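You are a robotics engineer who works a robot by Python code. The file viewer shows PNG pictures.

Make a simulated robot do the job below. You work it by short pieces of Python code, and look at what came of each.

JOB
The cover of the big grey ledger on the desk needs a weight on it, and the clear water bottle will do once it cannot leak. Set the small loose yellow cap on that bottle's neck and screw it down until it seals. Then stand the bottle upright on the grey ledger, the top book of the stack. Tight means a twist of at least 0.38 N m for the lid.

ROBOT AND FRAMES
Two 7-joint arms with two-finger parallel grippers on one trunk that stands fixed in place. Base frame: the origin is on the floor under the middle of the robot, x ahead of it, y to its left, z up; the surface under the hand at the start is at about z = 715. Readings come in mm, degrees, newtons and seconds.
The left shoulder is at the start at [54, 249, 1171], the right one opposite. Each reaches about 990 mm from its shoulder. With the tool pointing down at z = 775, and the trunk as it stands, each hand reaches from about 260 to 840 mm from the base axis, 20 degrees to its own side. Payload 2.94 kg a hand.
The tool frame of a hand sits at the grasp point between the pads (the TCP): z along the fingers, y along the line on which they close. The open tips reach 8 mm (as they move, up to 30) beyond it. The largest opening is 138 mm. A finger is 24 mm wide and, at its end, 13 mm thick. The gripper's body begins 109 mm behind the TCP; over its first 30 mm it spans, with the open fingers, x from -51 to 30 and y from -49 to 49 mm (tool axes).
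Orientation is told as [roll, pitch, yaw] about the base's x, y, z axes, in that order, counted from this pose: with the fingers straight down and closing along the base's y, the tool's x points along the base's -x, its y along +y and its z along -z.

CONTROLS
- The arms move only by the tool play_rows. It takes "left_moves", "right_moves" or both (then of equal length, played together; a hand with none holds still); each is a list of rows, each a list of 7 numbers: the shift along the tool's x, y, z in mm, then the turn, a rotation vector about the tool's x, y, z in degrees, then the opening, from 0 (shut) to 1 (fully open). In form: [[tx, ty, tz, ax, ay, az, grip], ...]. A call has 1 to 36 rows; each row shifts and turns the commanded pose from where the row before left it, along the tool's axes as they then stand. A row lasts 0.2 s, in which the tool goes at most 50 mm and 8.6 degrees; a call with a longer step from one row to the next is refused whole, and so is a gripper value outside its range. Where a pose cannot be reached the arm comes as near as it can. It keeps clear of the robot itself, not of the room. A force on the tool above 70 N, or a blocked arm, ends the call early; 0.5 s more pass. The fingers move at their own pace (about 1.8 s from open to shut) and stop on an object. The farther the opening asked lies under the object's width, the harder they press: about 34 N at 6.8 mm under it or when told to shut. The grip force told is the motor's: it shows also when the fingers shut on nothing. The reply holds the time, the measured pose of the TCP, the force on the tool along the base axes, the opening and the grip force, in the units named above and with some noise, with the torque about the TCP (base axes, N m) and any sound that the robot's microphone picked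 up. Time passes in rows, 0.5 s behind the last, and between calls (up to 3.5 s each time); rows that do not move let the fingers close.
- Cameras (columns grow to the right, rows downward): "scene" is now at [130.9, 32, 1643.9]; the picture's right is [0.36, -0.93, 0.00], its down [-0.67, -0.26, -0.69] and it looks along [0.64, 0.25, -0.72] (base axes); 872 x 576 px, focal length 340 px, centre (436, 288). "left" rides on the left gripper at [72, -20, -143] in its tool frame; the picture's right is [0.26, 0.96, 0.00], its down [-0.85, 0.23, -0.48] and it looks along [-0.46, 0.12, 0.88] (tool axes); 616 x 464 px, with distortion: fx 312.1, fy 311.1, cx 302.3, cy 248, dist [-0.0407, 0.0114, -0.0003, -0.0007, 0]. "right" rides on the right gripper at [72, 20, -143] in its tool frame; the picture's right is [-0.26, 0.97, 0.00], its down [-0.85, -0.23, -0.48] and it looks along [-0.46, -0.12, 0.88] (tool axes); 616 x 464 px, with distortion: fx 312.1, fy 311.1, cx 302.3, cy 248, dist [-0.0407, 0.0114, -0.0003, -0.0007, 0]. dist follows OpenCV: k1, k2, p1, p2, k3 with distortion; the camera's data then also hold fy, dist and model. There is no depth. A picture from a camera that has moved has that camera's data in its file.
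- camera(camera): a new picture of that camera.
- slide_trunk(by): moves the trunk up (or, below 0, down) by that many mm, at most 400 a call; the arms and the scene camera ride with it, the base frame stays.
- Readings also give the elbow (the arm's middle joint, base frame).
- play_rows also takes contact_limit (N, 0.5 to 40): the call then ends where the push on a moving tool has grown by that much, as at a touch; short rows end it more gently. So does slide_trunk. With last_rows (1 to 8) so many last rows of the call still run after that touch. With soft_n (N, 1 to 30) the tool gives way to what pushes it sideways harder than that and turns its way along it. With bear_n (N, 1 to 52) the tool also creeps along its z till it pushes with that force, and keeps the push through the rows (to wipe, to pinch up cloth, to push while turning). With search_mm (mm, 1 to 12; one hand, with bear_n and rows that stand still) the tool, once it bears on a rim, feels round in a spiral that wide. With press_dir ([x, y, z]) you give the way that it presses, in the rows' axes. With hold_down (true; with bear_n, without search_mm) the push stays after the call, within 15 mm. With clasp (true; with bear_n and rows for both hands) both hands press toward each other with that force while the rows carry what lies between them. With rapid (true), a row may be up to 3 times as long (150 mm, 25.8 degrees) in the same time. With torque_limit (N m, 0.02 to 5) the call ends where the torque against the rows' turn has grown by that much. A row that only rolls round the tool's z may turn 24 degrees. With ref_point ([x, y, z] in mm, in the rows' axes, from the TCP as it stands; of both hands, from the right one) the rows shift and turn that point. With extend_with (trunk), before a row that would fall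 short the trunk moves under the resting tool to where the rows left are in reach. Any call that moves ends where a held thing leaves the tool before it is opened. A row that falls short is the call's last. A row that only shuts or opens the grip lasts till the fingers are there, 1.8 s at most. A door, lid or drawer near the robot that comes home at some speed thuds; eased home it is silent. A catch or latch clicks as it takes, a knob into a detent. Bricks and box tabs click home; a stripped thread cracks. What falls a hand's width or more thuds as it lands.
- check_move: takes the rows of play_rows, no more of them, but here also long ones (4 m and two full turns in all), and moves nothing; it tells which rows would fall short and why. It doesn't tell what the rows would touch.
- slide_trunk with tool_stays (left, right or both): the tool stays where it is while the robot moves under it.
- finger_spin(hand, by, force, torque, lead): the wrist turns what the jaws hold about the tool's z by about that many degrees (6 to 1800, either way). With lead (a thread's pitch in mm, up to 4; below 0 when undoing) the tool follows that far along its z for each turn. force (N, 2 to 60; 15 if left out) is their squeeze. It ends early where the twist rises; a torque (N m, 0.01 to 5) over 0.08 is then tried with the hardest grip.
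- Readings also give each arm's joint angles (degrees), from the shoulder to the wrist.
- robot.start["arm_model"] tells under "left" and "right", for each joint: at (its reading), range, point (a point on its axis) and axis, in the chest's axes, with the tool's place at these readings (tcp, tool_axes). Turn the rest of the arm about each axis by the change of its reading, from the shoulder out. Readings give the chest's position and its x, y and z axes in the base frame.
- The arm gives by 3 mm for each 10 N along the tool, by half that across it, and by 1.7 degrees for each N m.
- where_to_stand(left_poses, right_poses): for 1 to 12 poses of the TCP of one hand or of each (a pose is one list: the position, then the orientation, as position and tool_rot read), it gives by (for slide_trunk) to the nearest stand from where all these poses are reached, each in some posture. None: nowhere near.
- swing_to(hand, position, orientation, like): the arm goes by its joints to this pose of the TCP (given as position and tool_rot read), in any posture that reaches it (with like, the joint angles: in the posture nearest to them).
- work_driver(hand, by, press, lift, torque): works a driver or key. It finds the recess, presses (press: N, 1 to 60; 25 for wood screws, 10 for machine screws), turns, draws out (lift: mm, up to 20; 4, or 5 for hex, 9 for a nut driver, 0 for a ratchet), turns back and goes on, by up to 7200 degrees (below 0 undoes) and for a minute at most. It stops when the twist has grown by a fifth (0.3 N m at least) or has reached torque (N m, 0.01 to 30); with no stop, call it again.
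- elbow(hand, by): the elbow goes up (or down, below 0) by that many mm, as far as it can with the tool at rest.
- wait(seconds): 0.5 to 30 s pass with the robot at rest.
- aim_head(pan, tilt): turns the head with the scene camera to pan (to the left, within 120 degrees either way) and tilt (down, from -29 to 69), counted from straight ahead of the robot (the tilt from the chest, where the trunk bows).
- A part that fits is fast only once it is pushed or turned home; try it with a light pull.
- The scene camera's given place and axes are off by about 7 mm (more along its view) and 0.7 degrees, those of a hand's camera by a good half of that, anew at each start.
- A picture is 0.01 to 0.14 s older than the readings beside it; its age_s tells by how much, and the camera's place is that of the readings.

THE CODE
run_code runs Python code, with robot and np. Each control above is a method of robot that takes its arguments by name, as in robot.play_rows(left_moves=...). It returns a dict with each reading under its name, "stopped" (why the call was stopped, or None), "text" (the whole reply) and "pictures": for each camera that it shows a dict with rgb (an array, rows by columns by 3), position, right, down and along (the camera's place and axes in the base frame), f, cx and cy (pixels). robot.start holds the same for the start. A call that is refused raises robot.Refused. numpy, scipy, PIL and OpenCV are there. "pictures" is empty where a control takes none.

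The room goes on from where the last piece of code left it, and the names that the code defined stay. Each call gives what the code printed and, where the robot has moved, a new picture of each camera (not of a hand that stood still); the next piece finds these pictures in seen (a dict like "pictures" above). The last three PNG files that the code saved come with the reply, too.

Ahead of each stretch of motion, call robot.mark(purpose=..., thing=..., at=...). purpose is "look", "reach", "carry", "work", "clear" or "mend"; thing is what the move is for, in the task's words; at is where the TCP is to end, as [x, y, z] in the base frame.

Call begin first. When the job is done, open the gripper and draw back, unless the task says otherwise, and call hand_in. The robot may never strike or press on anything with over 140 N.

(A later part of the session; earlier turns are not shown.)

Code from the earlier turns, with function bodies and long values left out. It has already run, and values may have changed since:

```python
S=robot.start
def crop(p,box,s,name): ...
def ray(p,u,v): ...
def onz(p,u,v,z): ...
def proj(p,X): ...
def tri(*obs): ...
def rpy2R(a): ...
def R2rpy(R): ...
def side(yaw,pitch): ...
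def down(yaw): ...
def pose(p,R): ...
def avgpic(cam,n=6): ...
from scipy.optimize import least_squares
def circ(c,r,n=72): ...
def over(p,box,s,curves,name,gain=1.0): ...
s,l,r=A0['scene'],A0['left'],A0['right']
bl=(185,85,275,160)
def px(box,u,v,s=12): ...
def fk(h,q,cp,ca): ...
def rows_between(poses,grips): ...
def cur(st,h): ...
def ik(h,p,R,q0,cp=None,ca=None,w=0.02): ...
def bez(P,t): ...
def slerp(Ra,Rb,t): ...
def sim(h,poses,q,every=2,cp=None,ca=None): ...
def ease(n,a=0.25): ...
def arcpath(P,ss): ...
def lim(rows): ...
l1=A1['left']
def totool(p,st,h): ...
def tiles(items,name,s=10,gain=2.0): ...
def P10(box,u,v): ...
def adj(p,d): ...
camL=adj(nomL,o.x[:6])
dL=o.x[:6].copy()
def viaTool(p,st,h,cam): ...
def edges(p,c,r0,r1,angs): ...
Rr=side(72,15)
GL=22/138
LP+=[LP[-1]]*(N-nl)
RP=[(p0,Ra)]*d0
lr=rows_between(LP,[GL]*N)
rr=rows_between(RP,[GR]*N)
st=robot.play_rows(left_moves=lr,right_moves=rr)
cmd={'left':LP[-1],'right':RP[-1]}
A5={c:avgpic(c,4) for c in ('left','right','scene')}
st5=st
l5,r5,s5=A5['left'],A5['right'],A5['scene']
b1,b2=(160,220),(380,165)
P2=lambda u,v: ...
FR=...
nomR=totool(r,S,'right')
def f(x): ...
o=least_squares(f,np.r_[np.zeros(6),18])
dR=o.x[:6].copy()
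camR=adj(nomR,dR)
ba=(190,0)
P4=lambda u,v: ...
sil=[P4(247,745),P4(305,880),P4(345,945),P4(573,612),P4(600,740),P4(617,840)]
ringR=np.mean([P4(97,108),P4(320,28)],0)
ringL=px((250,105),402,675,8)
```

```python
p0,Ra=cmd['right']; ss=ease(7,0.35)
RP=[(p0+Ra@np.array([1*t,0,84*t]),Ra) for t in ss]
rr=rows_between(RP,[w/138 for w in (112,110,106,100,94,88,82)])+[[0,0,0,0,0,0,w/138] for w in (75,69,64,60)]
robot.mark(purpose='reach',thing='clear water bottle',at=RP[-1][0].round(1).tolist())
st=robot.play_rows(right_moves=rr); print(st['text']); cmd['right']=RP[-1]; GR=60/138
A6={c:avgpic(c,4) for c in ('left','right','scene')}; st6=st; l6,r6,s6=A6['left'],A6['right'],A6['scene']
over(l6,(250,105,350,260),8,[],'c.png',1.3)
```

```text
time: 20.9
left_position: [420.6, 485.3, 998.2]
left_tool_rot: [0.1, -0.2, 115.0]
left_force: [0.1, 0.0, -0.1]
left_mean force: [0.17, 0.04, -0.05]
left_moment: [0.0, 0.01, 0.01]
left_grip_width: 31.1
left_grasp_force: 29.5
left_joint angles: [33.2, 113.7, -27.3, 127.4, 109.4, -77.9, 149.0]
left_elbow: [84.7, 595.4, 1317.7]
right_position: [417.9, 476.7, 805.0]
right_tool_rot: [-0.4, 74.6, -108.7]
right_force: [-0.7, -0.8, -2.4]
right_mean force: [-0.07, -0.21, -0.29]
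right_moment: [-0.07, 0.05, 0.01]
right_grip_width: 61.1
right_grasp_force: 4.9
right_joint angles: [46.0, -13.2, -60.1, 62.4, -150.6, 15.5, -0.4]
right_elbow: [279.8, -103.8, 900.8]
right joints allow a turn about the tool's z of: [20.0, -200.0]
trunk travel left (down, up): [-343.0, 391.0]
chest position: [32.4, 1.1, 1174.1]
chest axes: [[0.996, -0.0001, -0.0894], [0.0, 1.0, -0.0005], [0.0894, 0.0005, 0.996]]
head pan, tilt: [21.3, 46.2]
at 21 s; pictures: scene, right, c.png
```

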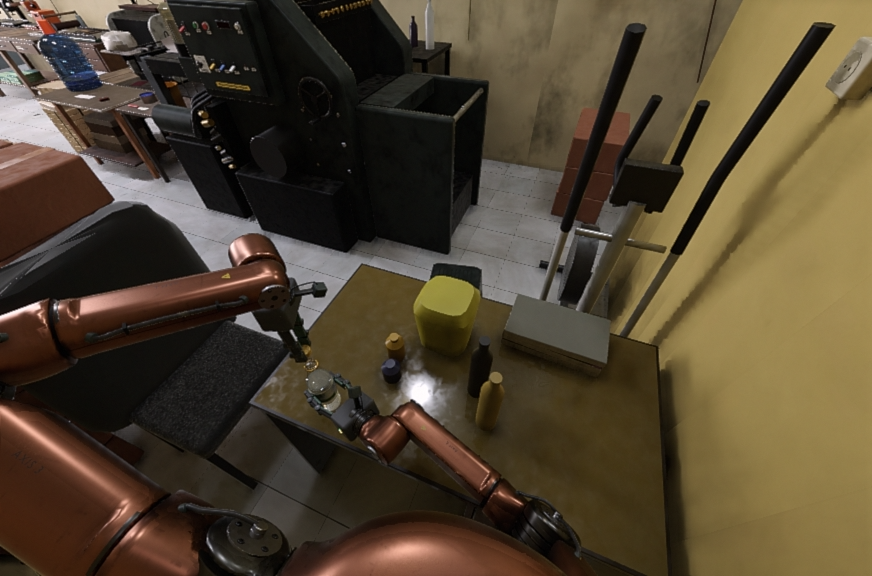

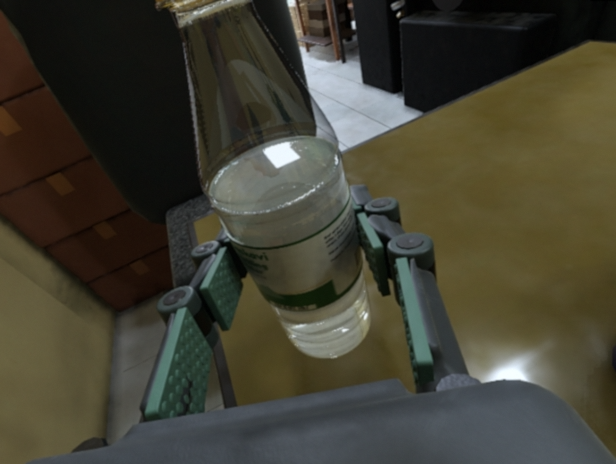

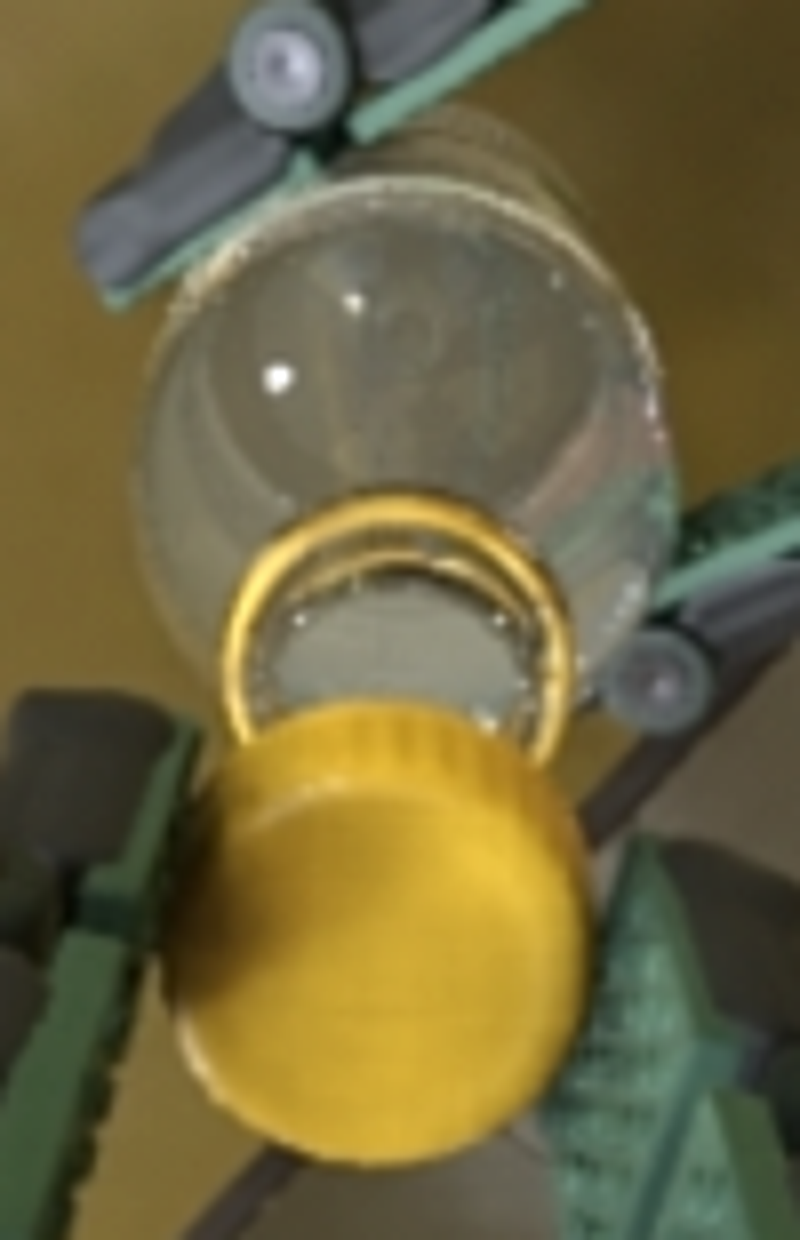

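```python
p0,Ra=cmd['left']; ss=ease(5,0.4); GR=54/138
LP=[(p0+Ra@np.array([2.6*t,0,26*t]),Ra) for t in ss]
robot.mark(purpose='carry',thing='small loose yellow cap',at=LP[-1][0].round(1).tolist())
st=robot.play_rows(left_moves=rows_between(LP,[GL]*5),right_moves=[[0,0,0,0,0,0,57/138]]+[[0,0,0,0,0,0,GR]]*4); print(st['text']); cmd['left']=LP[-1]
A7={c:avgpic(c,4) for c in ('left','right','scene')}; st7=st; l7,r7,s7=A7['left'],A7['right'],A7['scene']
c=dict(camL); c['rgb']=l7['rgb']; dz=l6['position'][2]-l7['position'][2]; print(dz,l7['position']-l6['position'])
over(c,(255,160,345,260),12,[circ([0,0,21],15.2),circ([0,0,34],15.5),circ([0,0,82.5-dz],16.1)],'a.png',1.2)
over(s7,(280,330,345,400),14,[],'b.png',1.4)
```

```text
time: 22.5
left_position: [421.8, 481.5, 972.8]
left_tool_rot: [0.1, -0.2, 115.0]
left_force: [-0.5, 0.7, 1.1]
left_moment: [-0.02, -0.02, 0.03]
left_grip_width: 31.1
left_grasp_force: 29.7
left_joint angles: [31.5, 111.6, -28.6, 128.4, 105.8, -76.0, 150.6]
left_elbow: [92.4, 599.3, 1306.2]
right_position: [419.3, 475.5, 805.2]
right_tool_rot: [-0.8, 74.7, -108.7]
right_force: [-0.4, -0.1, -0.6]
right_moment: [-0.06, 0.0, 0.0]
right_grip_width: 60.6
right_grasp_force: 32.6
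right_joint angles: [47.2, -12.9, -61.0, 61.8, -149.1, 14.7, -0.2]
right_elbow: [281.0, -103.5, 904.5]
left joints allow a turn about the tool's z of: [320.0, -20.0]
right joints allow a turn about the tool's z of: [20.0, -200.0]
trunk travel left (down, up): [-343.0, 391.0]
chest position: [32.5, 1.3, 1174.1]
chest axes: [[0.996, 0.0, -0.0894], [0.0, 1.0, -0.0007], [0.0894, 0.0007, 0.996]]
head pan, tilt: [21.3, 46.2]
26.0 [  2.2  -3.9 -26. ]
at 22 s; pictures: scene, left, a.png, b.png
```

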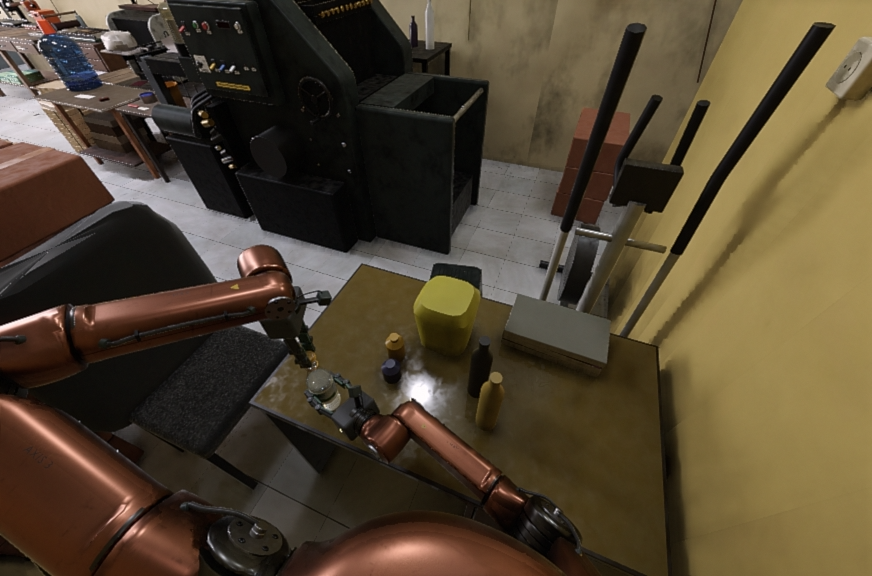

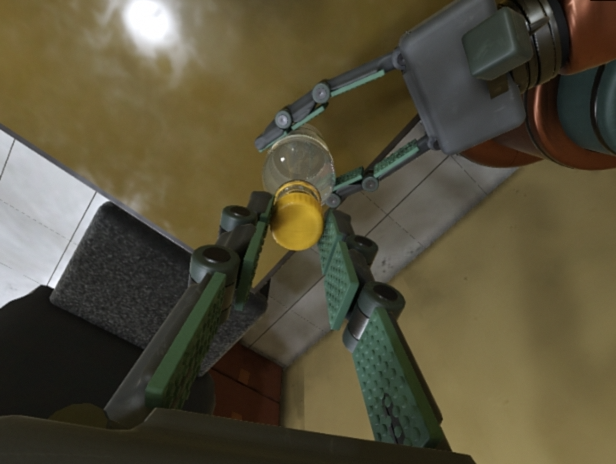

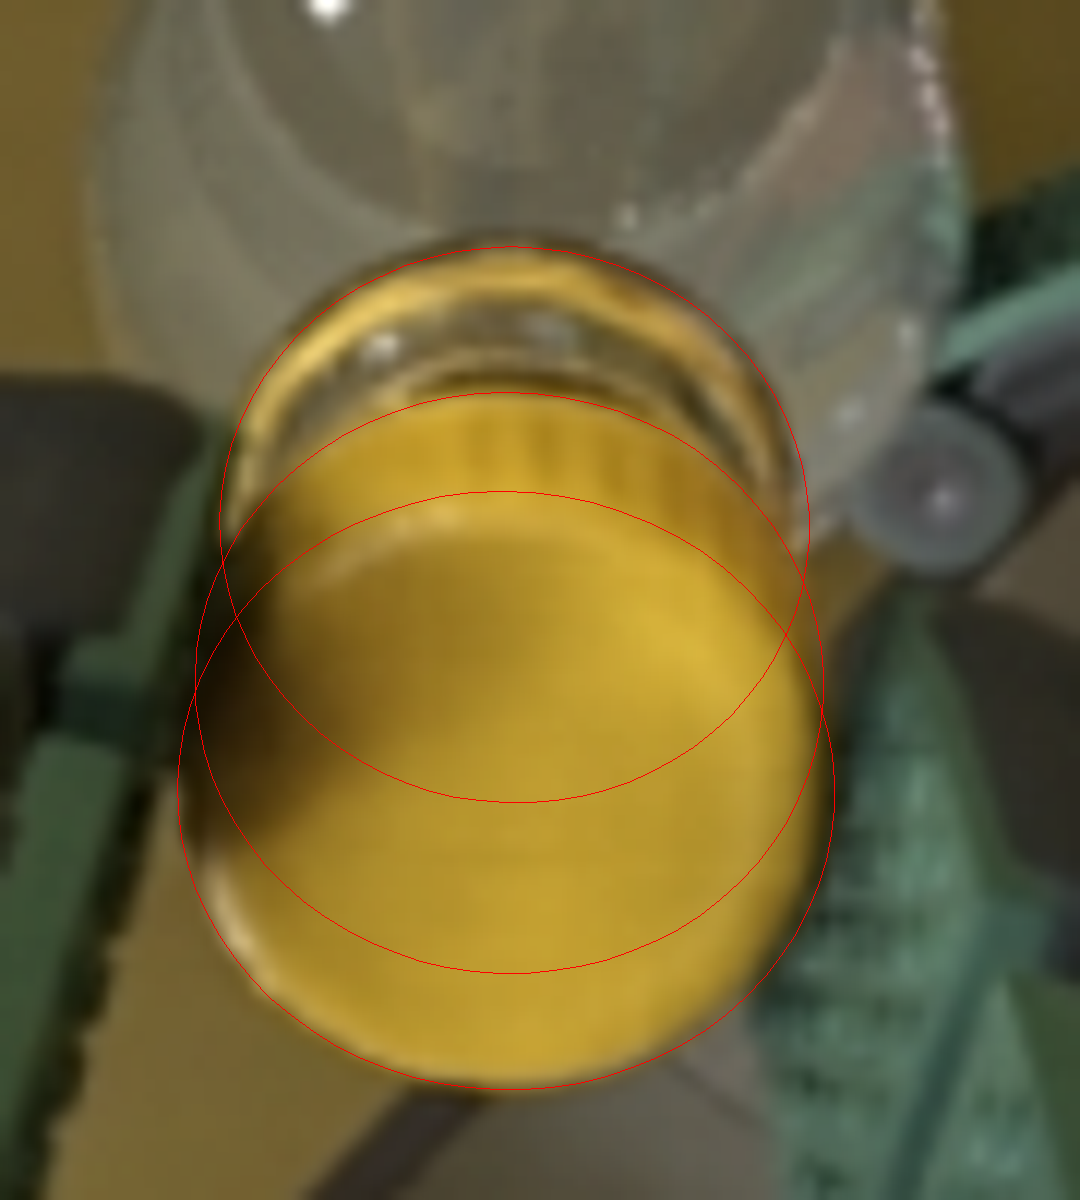

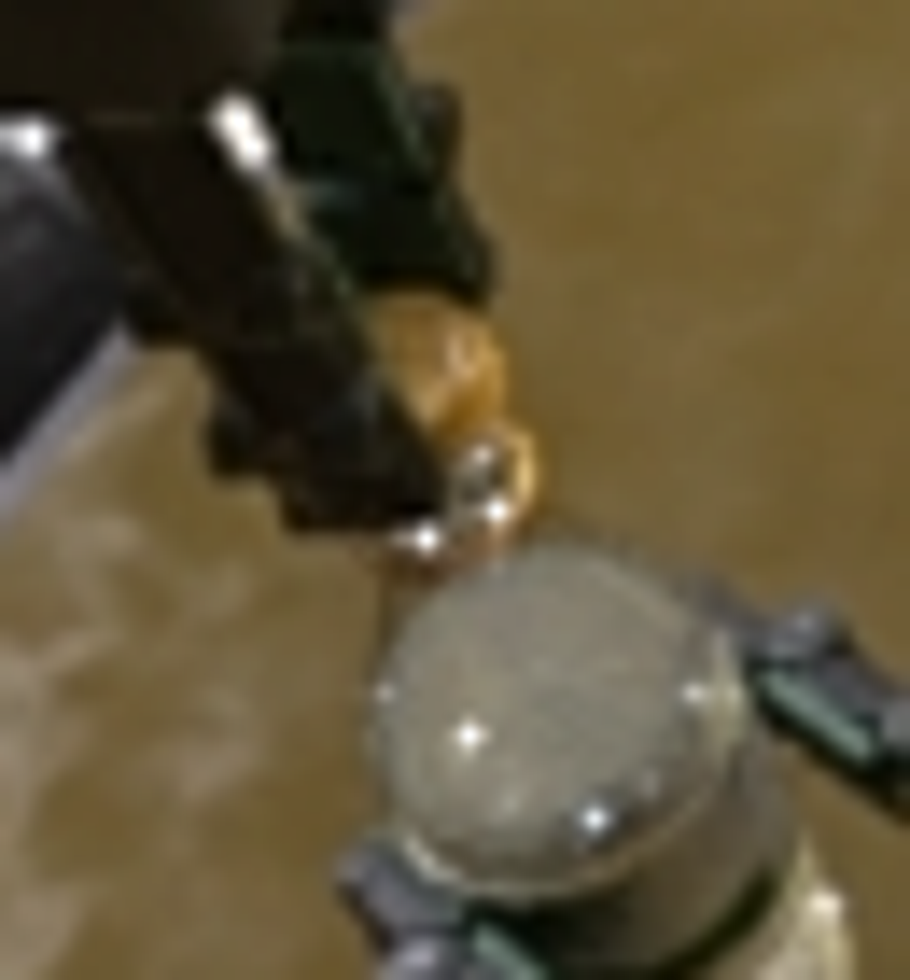

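```python
p0,Ra=cmd['left']
robot.mark(purpose='carry',thing='small loose yellow cap',at=(p0+[0,0,-17]).round(1).tolist())
rows=[[-0.1,-0.1,2.5,0,0,0,GL]]*3+[[0,0,1.3,0,0,0,GL]]*12
st=robot.play_rows(left_moves=rows,contact_limit=4); print(st['text'])
A8={c:avgpic(c,4) for c in ('left','right','scene')}; st8=st; l8,r8,s8=A8['left'],A8['right'],A8['scene']
c=dict(camL); c['rgb']=l8['rgb']; dz=l6['position'][2]-l8['position'][2]; print(dz,l8['position']-l7['position'])
over(c,(255,160,345,260),12,[circ([0,0,21],15.2),circ([0,0,34],15.5),circ([0,0,82.5-dz],16.1)],'a.png',1.2)
over(s8,(280,330,345,400),14,[],'b.png',1.4)
```

```text
time: 25.1
left_position: [422.8, 481.5, 960.1]
left_tool_rot: [0.1, -0.2, 115.0]
left_force: [0.2, 0.4, 1.3]
left_moment: [-0.03, 0.02, 0.0]
left_grip_width: 31.1
left_grasp_force: 30.0
left_joint angles: [30.4, 110.9, -29.4, 128.7, 104.0, -74.7, 151.0]
left_elbow: [94.0, 600.8, 1301.7]
right_position: [419.3, 475.5, 805.1]
right_tool_rot: [-0.8, 74.7, -108.7]
right_force: [0.0, -0.4, 0.8]
right_moment: [-0.05, -0.02, -0.03]
right_grip_width: 60.6
right_grasp_force: 32.5
right_joint angles: [47.2, -12.9, -61.0, 61.8, -149.1, 14.7, -0.2]
right_elbow: [281.0, -103.5, 904.5]
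left joints allow a turn about the tool's z of: [320.0, -20.0]
trunk travel left (down, up): [-344.0, 390.0]
chest position: [32.5, 1.2, 1174.1]
chest axes: [[0.996, -0.0001, -0.0895], [0.0, 1.0, -0.0006], [0.0895, 0.0006, 0.996]]
head pan, tilt: [21.3, 46.2]
stopped in row 11 (left hand): the force on the tool changed by as much as was asked; the commanded pose now lies on the row's line, as far along as the tool got
40.40000000000009 [ -1.3   0.3 -14.4]
at 25 s; pictures: scene, left, a.png, b.png
```

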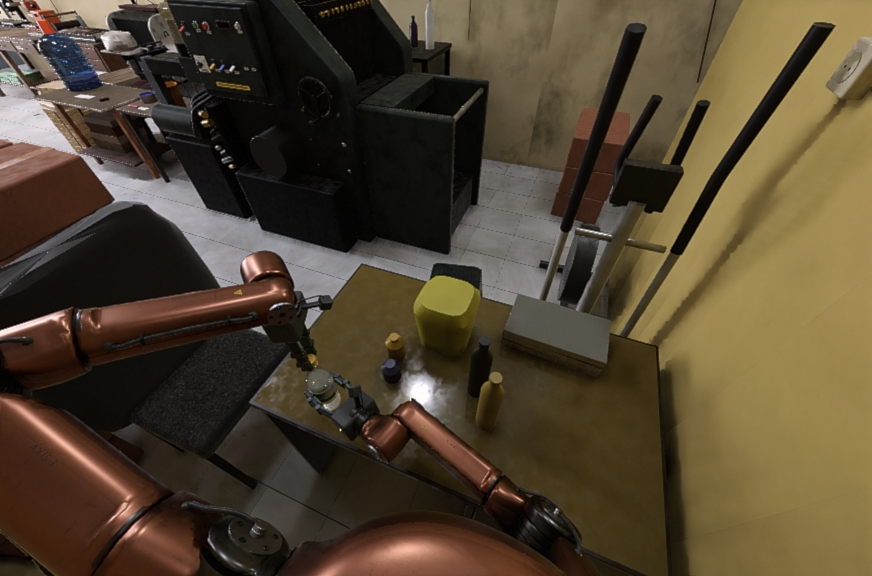

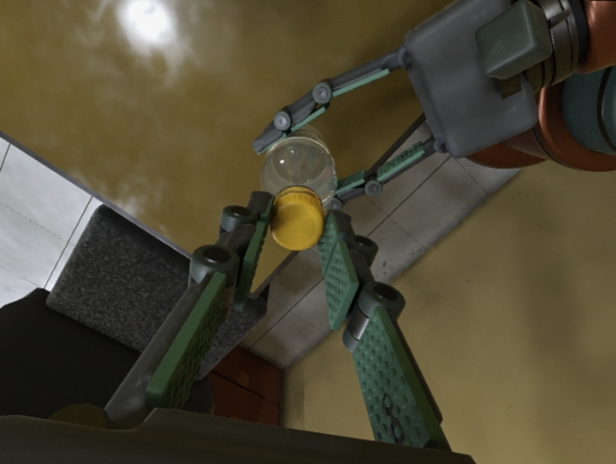

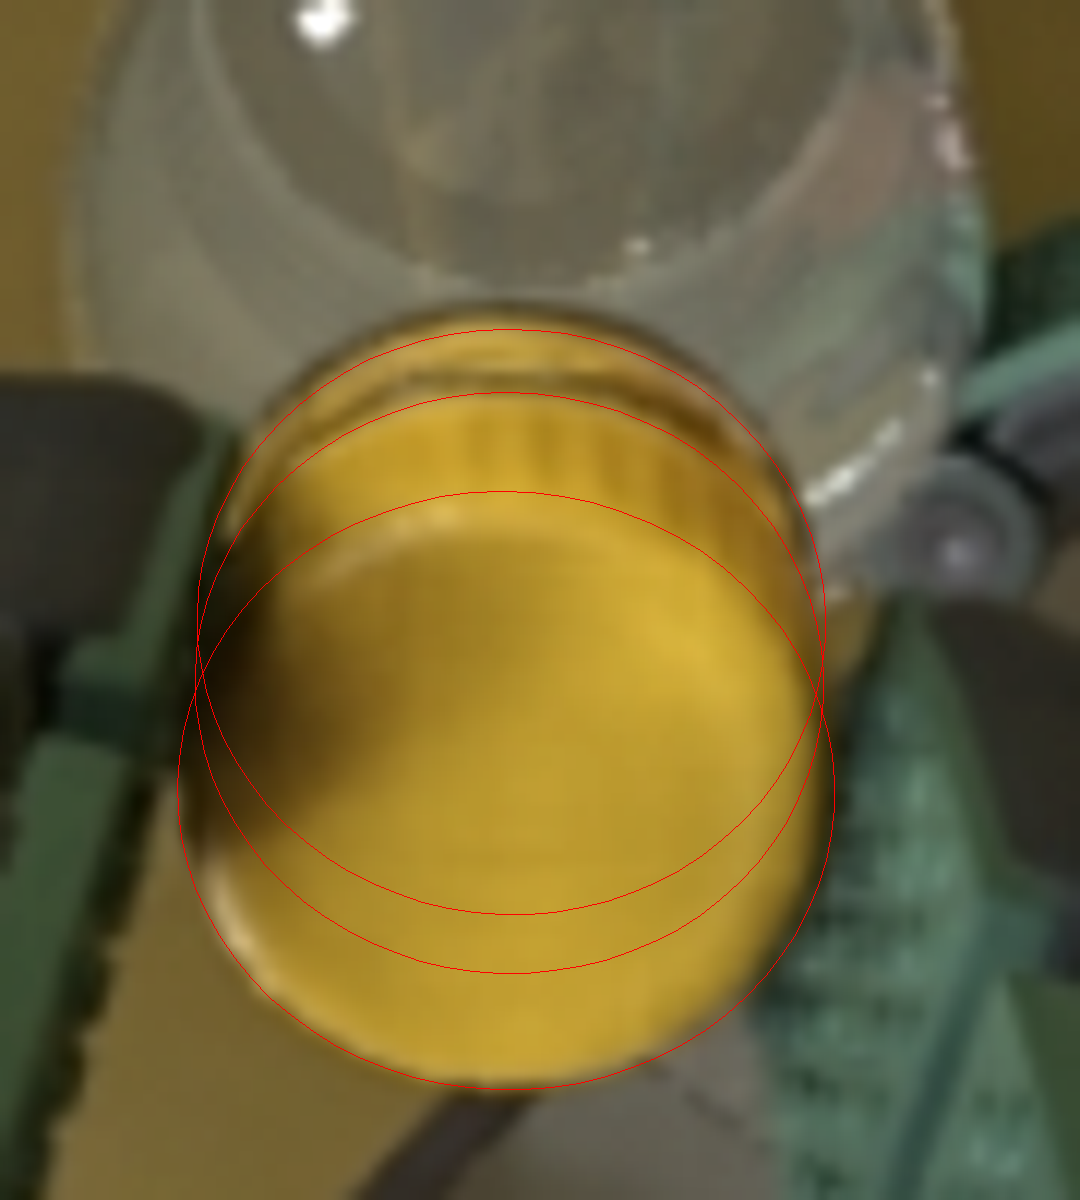

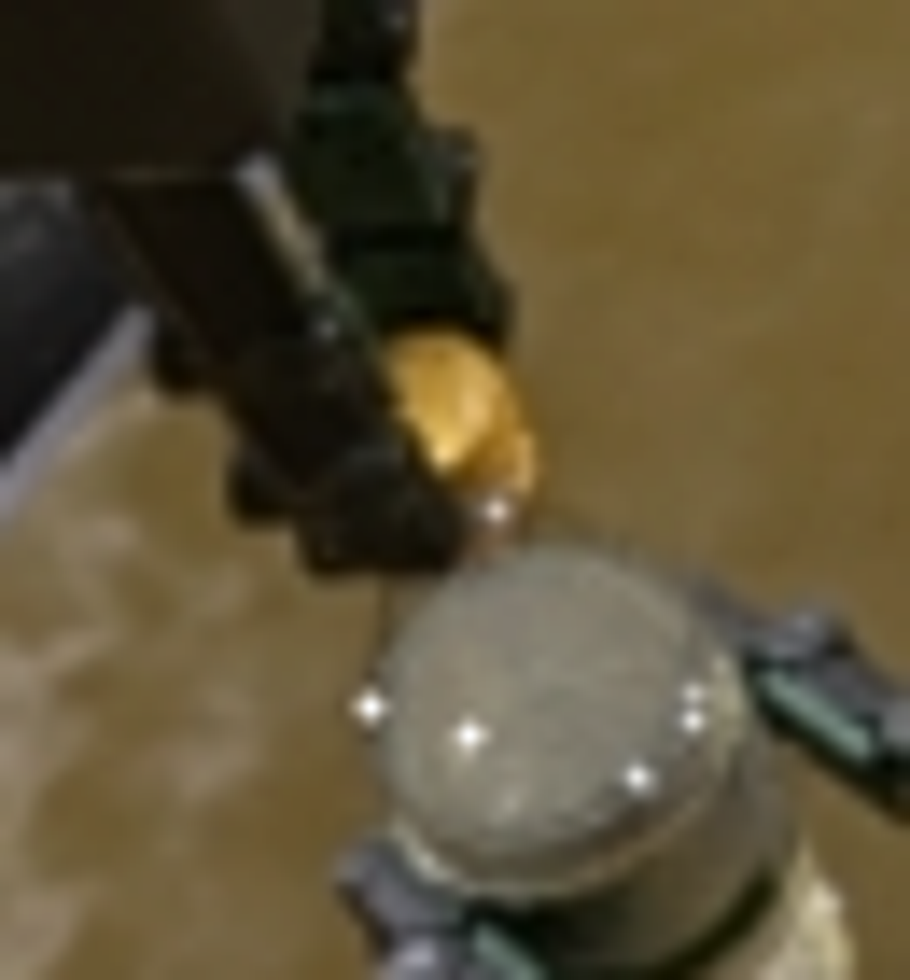

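```python
c1=adj(l1,dL); X=onz(c1,*px((385,160),773,768,7),915); print(X)
over(c1,(465,245,530,300),16,[circ(X,16.1),circ(X+[0,0,12],12.7)],'a.png',1.4)
over(r8,(140,0,280,60),8,[],'b.png',1.6)
```

```text
[418.07942692 482.11238534 915.        ]
at 25 s; pictures: a.png, b.png
```

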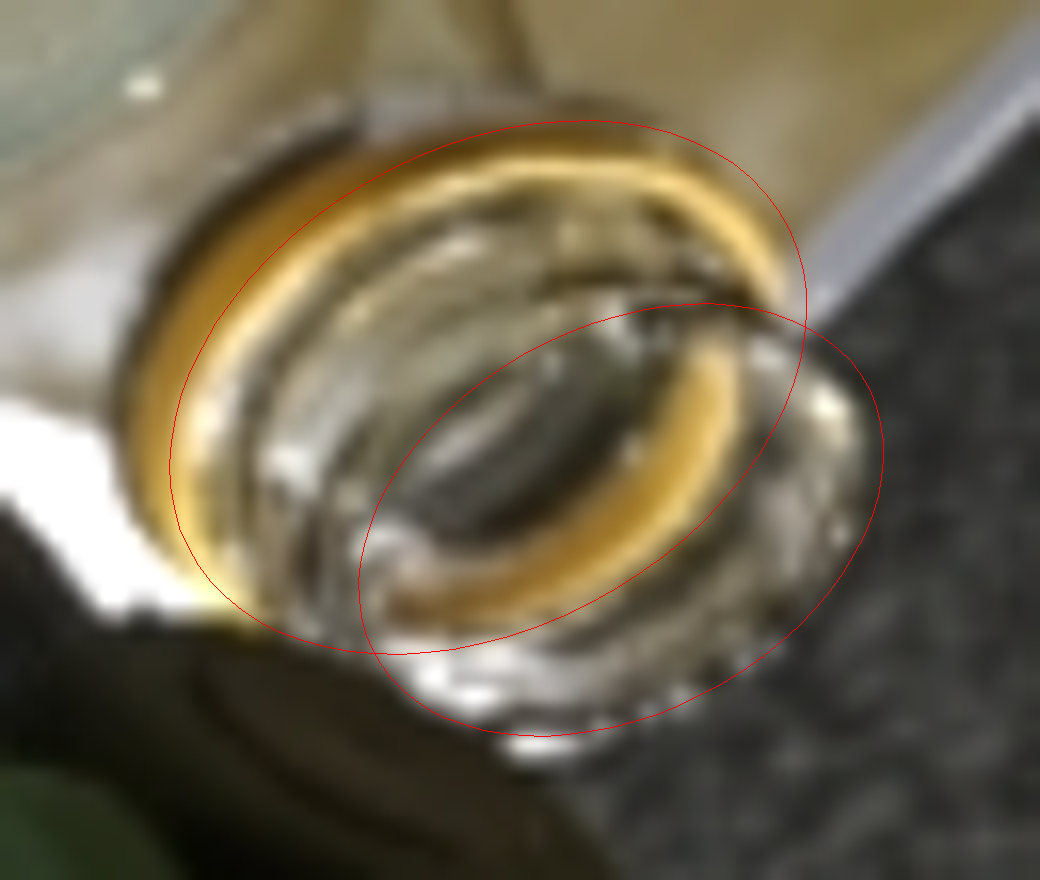

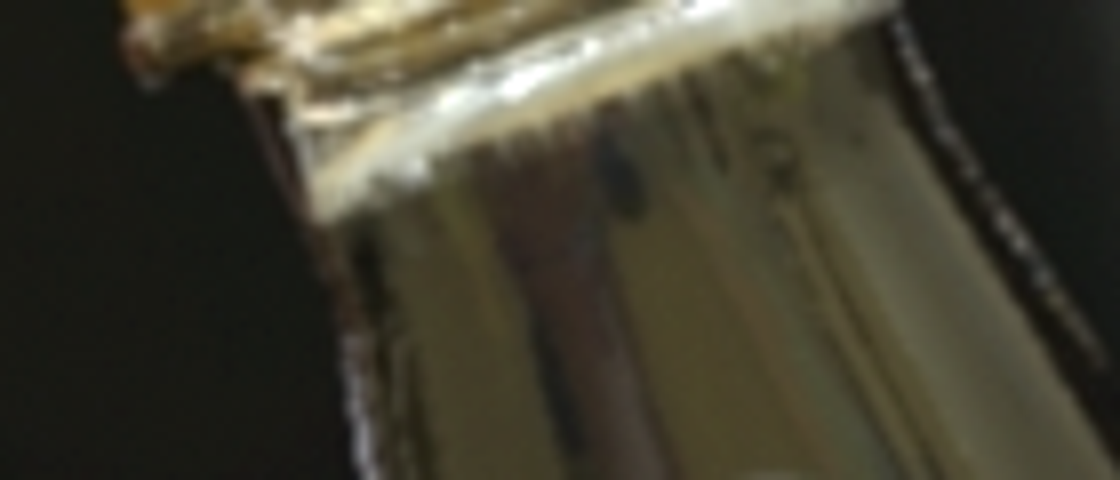

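```python
rows=[[0,0,0,0,0,a,GL] for a in [4,10,15]+[18]*15+[8,3]]
c=robot.check_move(left_moves=rows); print(c['text'])
if 'every row' in c['text']:
    robot.mark(purpose='work',thing='small loose yellow cap',at=[422,481,956])
    st=robot.play_rows(left_moves=rows,bear_n=6,torque_limit=0.25); print(st['text'])
    A9={c:avgpic(c,4) for c in ('left','right','scene')}; st9=st; l9,r9,s9=A9['left'],A9['right'],A9['scene']
    c=dict(camL); c['rgb']=l9['rgb']; dz=l6['position'][2]-l9['position'][2]; print(dz)
    over(c,(255,160,345,260),12,[circ([0,0,21],15.2),circ([0,0,34],15.5)],'a.png',1.2)
    over(s9,(280,330,345,400),14,[],'b.png',1.4)
    over(r9,(100,0,500,400),2,[],'c.png',1.4)
```

```text
every row is in reach
time: 29.7
left_position: [422.2, 482.4, 952.0]
left_tool_rot: [-0.2, -0.3, 164.6]
left_force: [-2.2, 1.0, 6.9]
left_moment: [0.21, 0.12, -0.02]
left_grip_width: 31.1
left_grasp_force: 29.9
left_joint angles: [28.7, 110.2, -28.7, 128.7, 102.8, -74.4, -158.9]
left_elbow: [93.1, 601.0, 1296.4]
right_position: [419.3, 476.4, 805.3]
right_tool_rot: [-1.7, 74.5, -109.8]
right_force: [3.3, -0.3, 0.4]
right_moment: [-0.02, 0.13, -0.04]
right_grip_width: 60.6
right_grasp_force: 32.7
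right_joint angles: [47.3, -12.9, -61.0, 61.6, -148.8, 14.7, 0.0]
right_elbow: [284.1, -104.1, 906.2]
left joints allow a turn about the tool's z of: [10.0, -330.0]
trunk travel left (down, up): [-344.0, 390.0]
chest position: [32.9, 1.3, 1172.5]
chest axes: [[0.996, 0.0, -0.0892], [0.0, 1.0, -0.0004], [0.0892, 0.0004, 0.996]]
head pan, tilt: [21.3, 46.2]
47.299999999999955
at 30 s; pictures: scene, left, a.png, b.png, c.png
```

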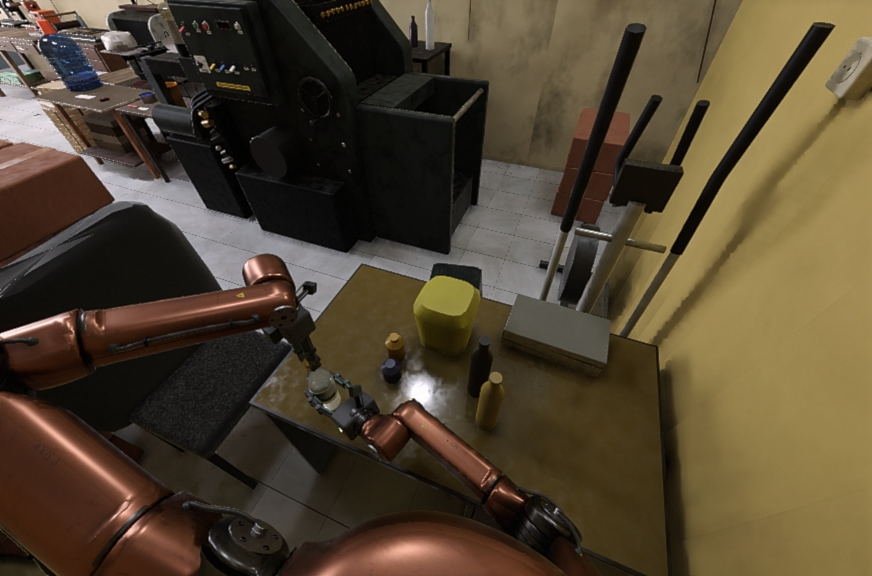

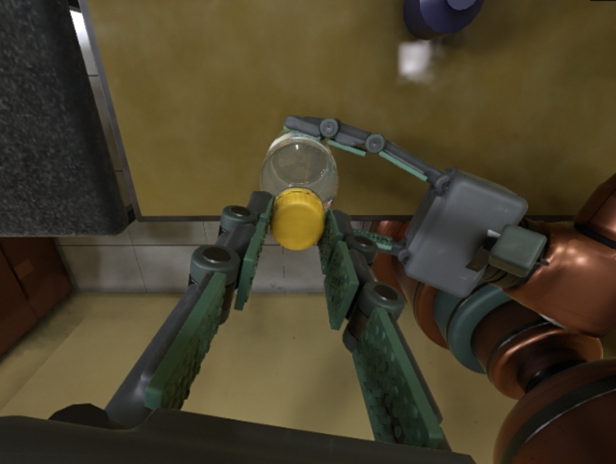

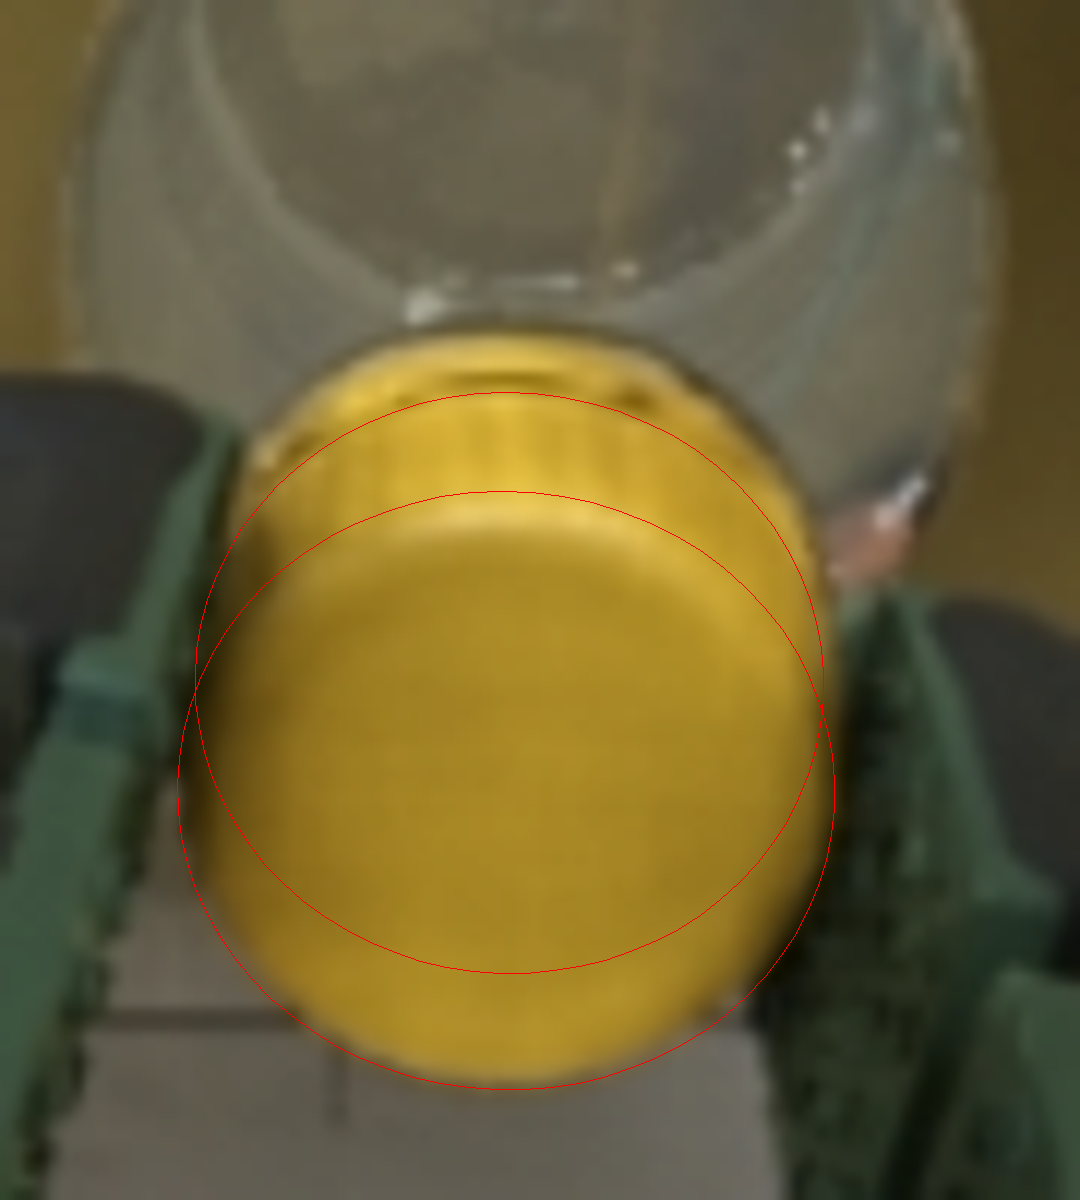

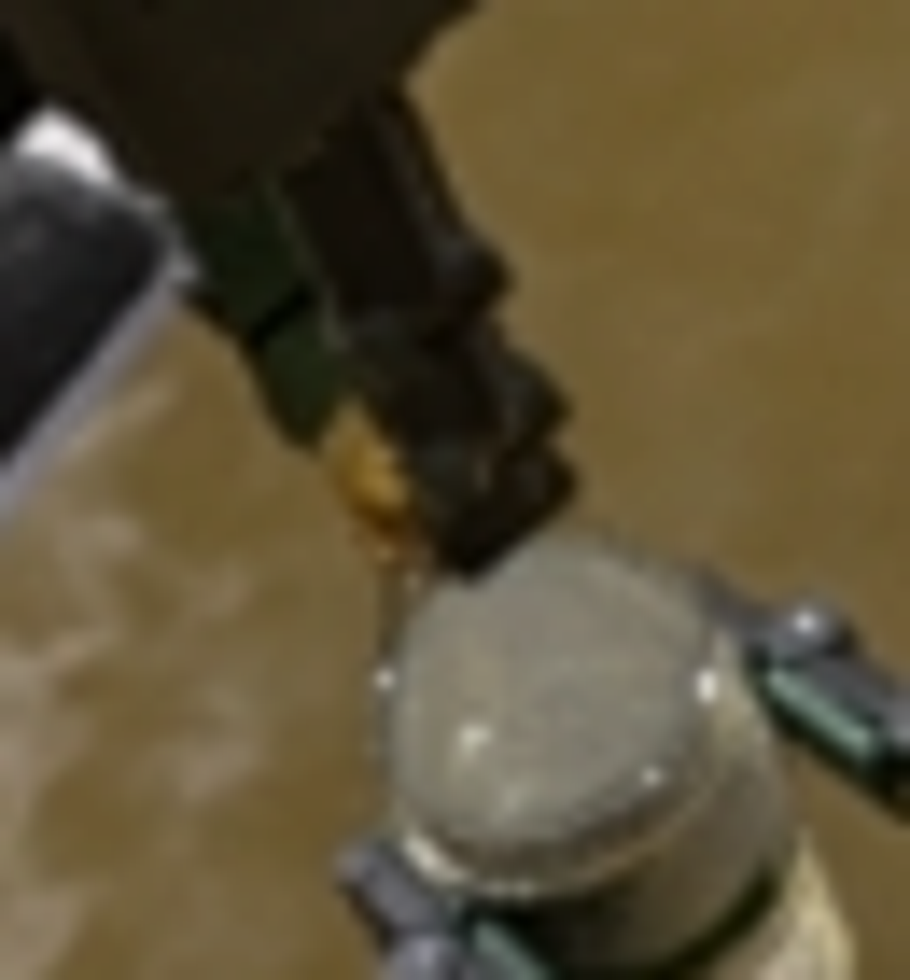

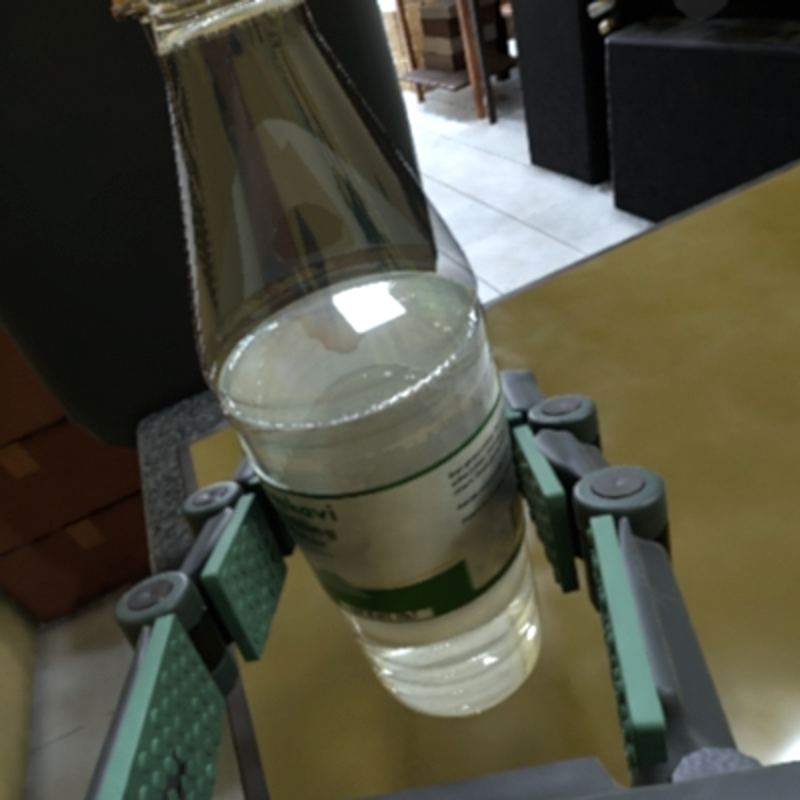

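```python
GO=41/138
robot.mark(purpose='work',thing='small loose yellow cap',at=[422,482,952])
back=[[0,0,-1.8,0,0,0,GO],[0,0,0,0,0,0,GO]]+[[0,0,0,0,0,-a,GO] for a in [6,16]+[24]*11+[16,6]]+[[0,0,0,0,0,0,GL],[0,0,0,0,0,0,GL]]
back[0]=[0,0,-1.8,0,0,0,GL]
st=robot.play_rows(left_moves=back); print(st['text'])
if st['stopped'] is None and st['left_grasp_force']>20 and 28<st['left_grip_width']<33:
    st=robot.play_rows(left_moves=[[0,0,0,0,0,a,GL] for a in [4,9]+[14]*20+[10,4]],bear_n=5,torque_limit=0.25); print(st['text'])
A10={c:avgpic(c,4) for c in ('left','right','scene')}; st10=st; l10,r10,s10=A10['left'],A10['right'],A10['scene']
c=dict(camL); c['rgb']=l10['rgb']; dz=l6['position'][2]-l10['position'][2]; print(dz)
over(c,(255,160,345,260),12,[circ([0,0,21],15.2),circ([0,0,34],15.5)],'a.png',1.2)
over(r10,(100,0,500,400),2,[],'c.png',1.4)
```

```text
time: 34.8
left_position: [421.8, 481.4, 952.5]
left_tool_rot: [0.1, 0.1, 112.8]
left_force: [-0.7, 0.2, 1.9]
left_mean force: [-0.46, 0.21, 1.35]
left_moment: [0.0, 0.02, 0.0]
left_grip_width: 31.1
left_grasp_force: 30.4
left_joint angles: [25.9, 110.2, -25.8, 128.5, 103.3, -74.2, 149.1]
left_elbow: [93.1, 601.0, 1296.4]
right_position: [418.8, 476.6, 805.3]
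right_tool_rot: [-1.2, 74.7, -109.1]
right_force: [0.6, 0.2, 0.7]
right_mean force: [-0.01, -0.01, -0.39]
right_moment: [-0.01, 0.07, 0.04]
right_grip_width: 60.6
right_grasp_force: 31.8
right_joint angles: [47.2, -12.9, -61.0, 61.7, -149.0, 14.6, -0.1]
right_elbow: [284.1, -104.1, 906.2]
left joints allow a turn about the tool's z of: [320.0, -20.0]
trunk travel left (down, up): [-344.0, 390.0]
chest position: [33.1, 1.5, 1172.4]
chest axes: [[0.996, 0.0, -0.0893], [0.0, 1.0, -0.0006], [0.0893, 0.0006, 0.996]]
head pan, tilt: [21.3, 46.2]
time: 38.3
left_position: [422.4, 482.8, 949.3]
left_tool_rot: [0.0, 0.4, -59.8]
left_force: [-2.8, -0.8, 2.4]
left_moment: [0.01, 0.1, -0.69]
left_grip_width: 31.1
left_grasp_force: 31.2
left_joint angles: [25.1, 110.2, -25.3, 128.7, 102.6, -74.2, -23.2]
left_elbow: [97.4, 601.3, 1297.3]
right_position: [418.2, 475.9, 804.7]
right_tool_rot: [-3.6, 74.9, -111.1]
right_force: [-0.4, 0.2, -0.1]
right_moment: [0.06, 0.19, 0.76]
right_grip_width: 60.6
right_grasp_force: 32.2
right_joint angles: [48.0, -12.5, -61.9, 61.4, -147.5, 13.7, 0.2]
right_elbow: [285.9, -104.2, 907.7]
left joints allow a turn about the tool's z of: [150.0, -190.0]
trunk travel left (down, up): [-344.0, 390.0]
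chest position: [33.4, 1.4, 1172.4]
chest axes: [[0.996, -0.0001, -0.0897], [0.0001, 1.0, -0.0005], [0.0897, 0.0005, 0.996]]
head pan, tilt: [21.3, 46.2]
stopped in row 16 (left hand): the torque grew by the amount asked; the commanded pose is now the measured one
49.59999999999991
at 38 s; pictures: scene, left, a.png, c.png
```

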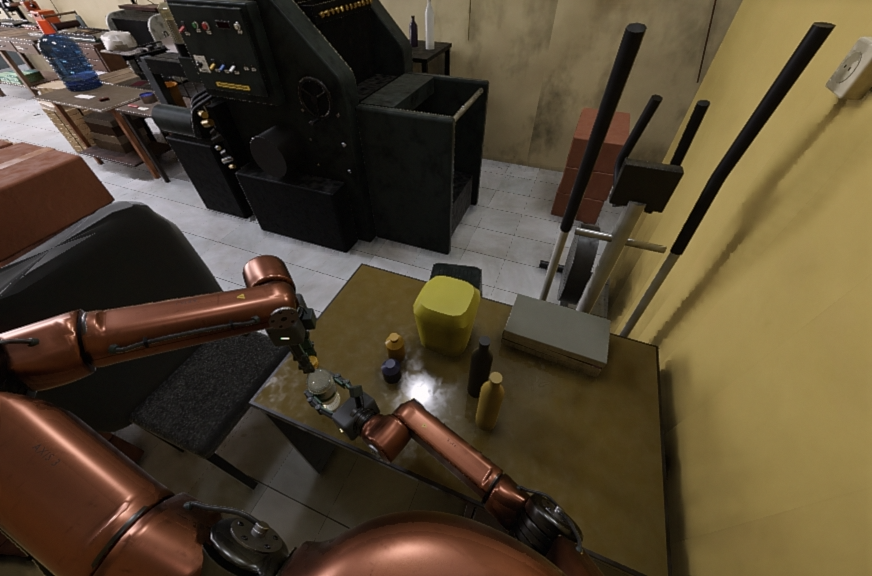

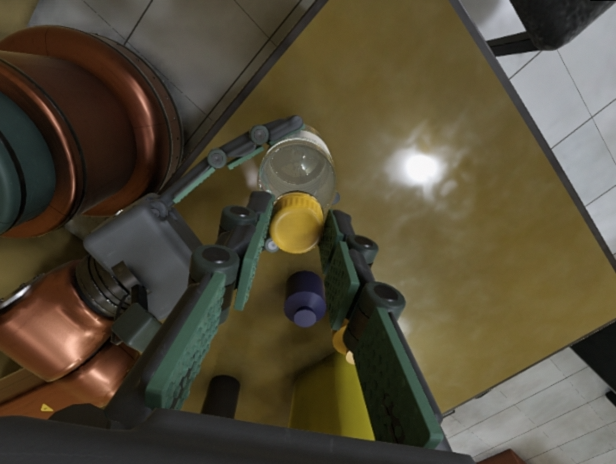

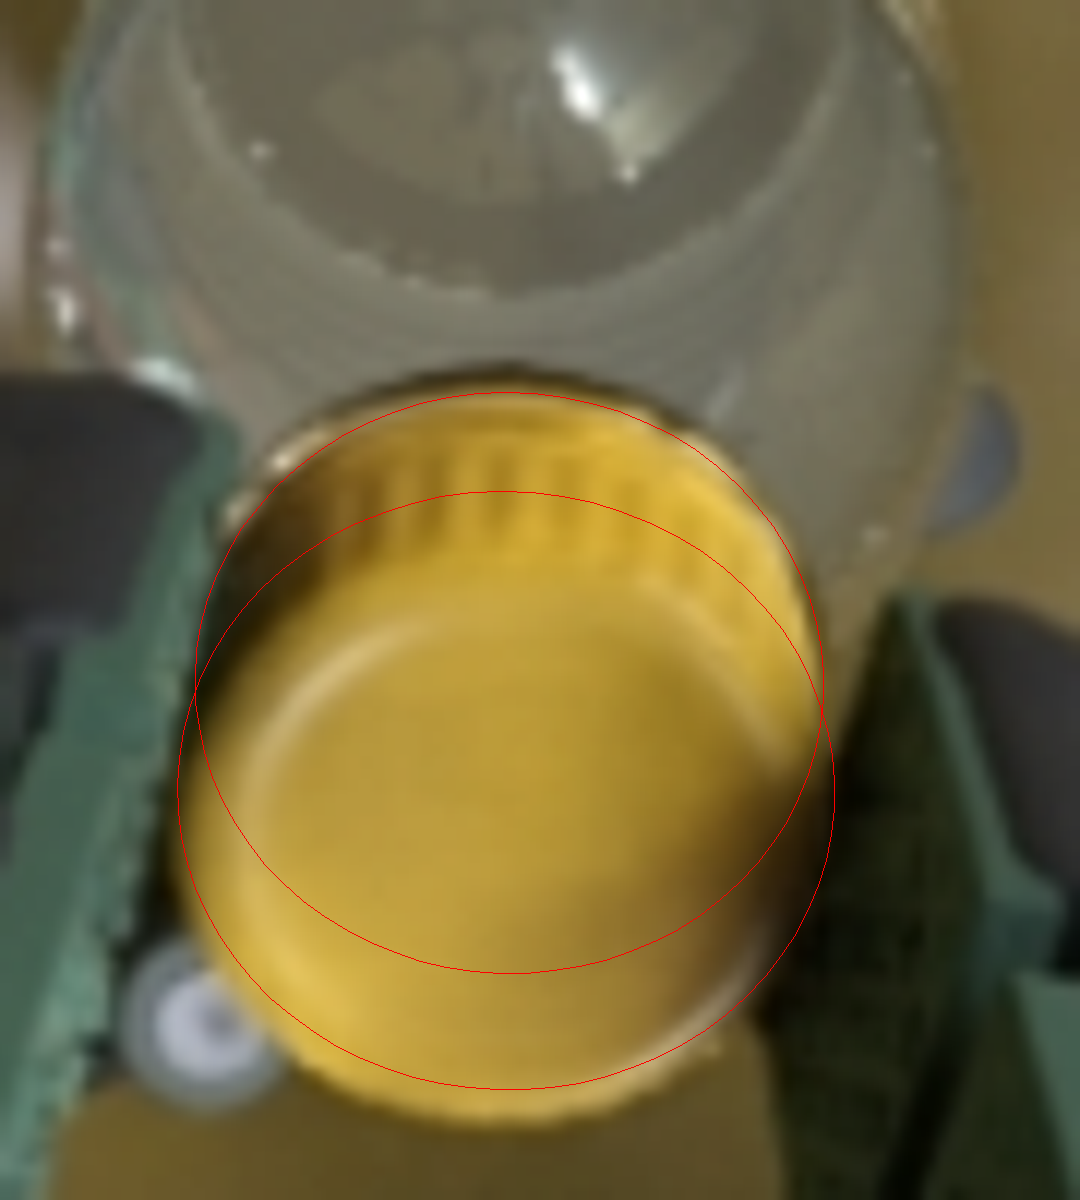

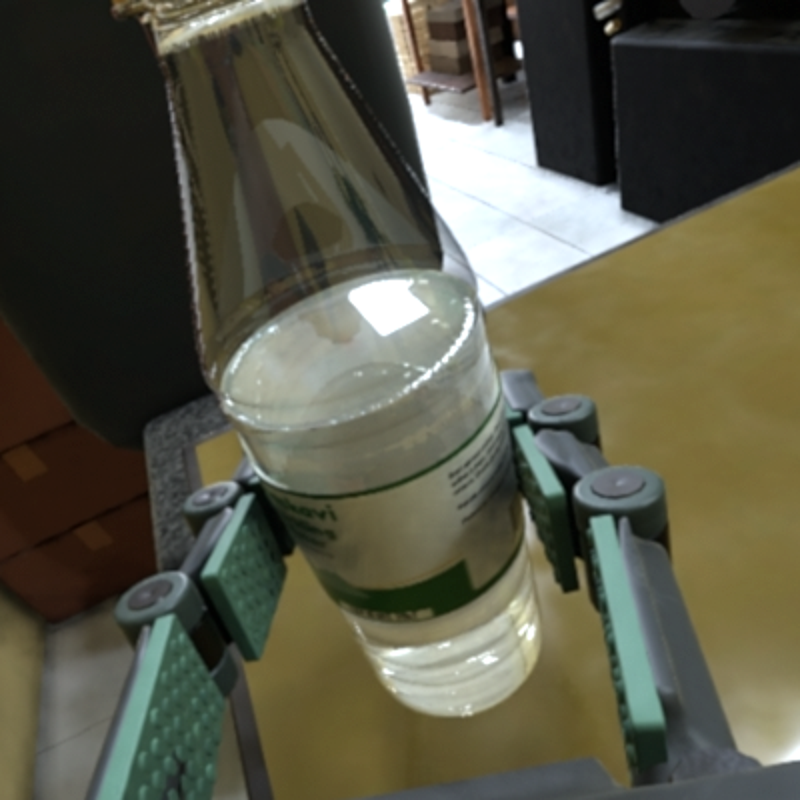

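```python
robot.mark(purpose='work',thing='small loose yellow cap',at=[422,483,949])
st=robot.play_rows(left_moves=[[0,0,0,0,0,1.2,GL]]*3)
def brief(st): print({k:st[k] for k in st if any(w in k for w in ('position','rot','force','moment','width','sound')) and 'chest' not in k},st['stopped'])
brief(st); print([x for x in st['text'].split('\n')][-3:])
```

```text
{'left_position': [422.8, 482.5, 949.2], 'left_tool_rot': [0.2, 0.4, -59.2], 'left_force': [1.2, 0.8, -1.0], 'left_moment': [0.06, -0.09, -0.01], 'left_grip_width': 31.1, 'left_grasp_force': 29.7, 'right_position': [419.7, 476.2, 805.3], 'right_tool_rot': [-2.4, 75.0, -110.9], 'right_force': [-0.8, -2.0, 2.0], 'right_moment': [0.04, -0.07, -0.03], 'right_grip_width': 60.6, 'right_grasp_force': 33.0} None
['chest position: [33.1, 1.4, 1172.4]', 'chest axes: [[0.996, -0.0001, -0.0894], [0.0, 1.0, -0.0005], [0.0894, 0.0005, 0.996]]', 'head pan, tilt: [21.3, 46.2]']
at 40 s; pictures: scene
```

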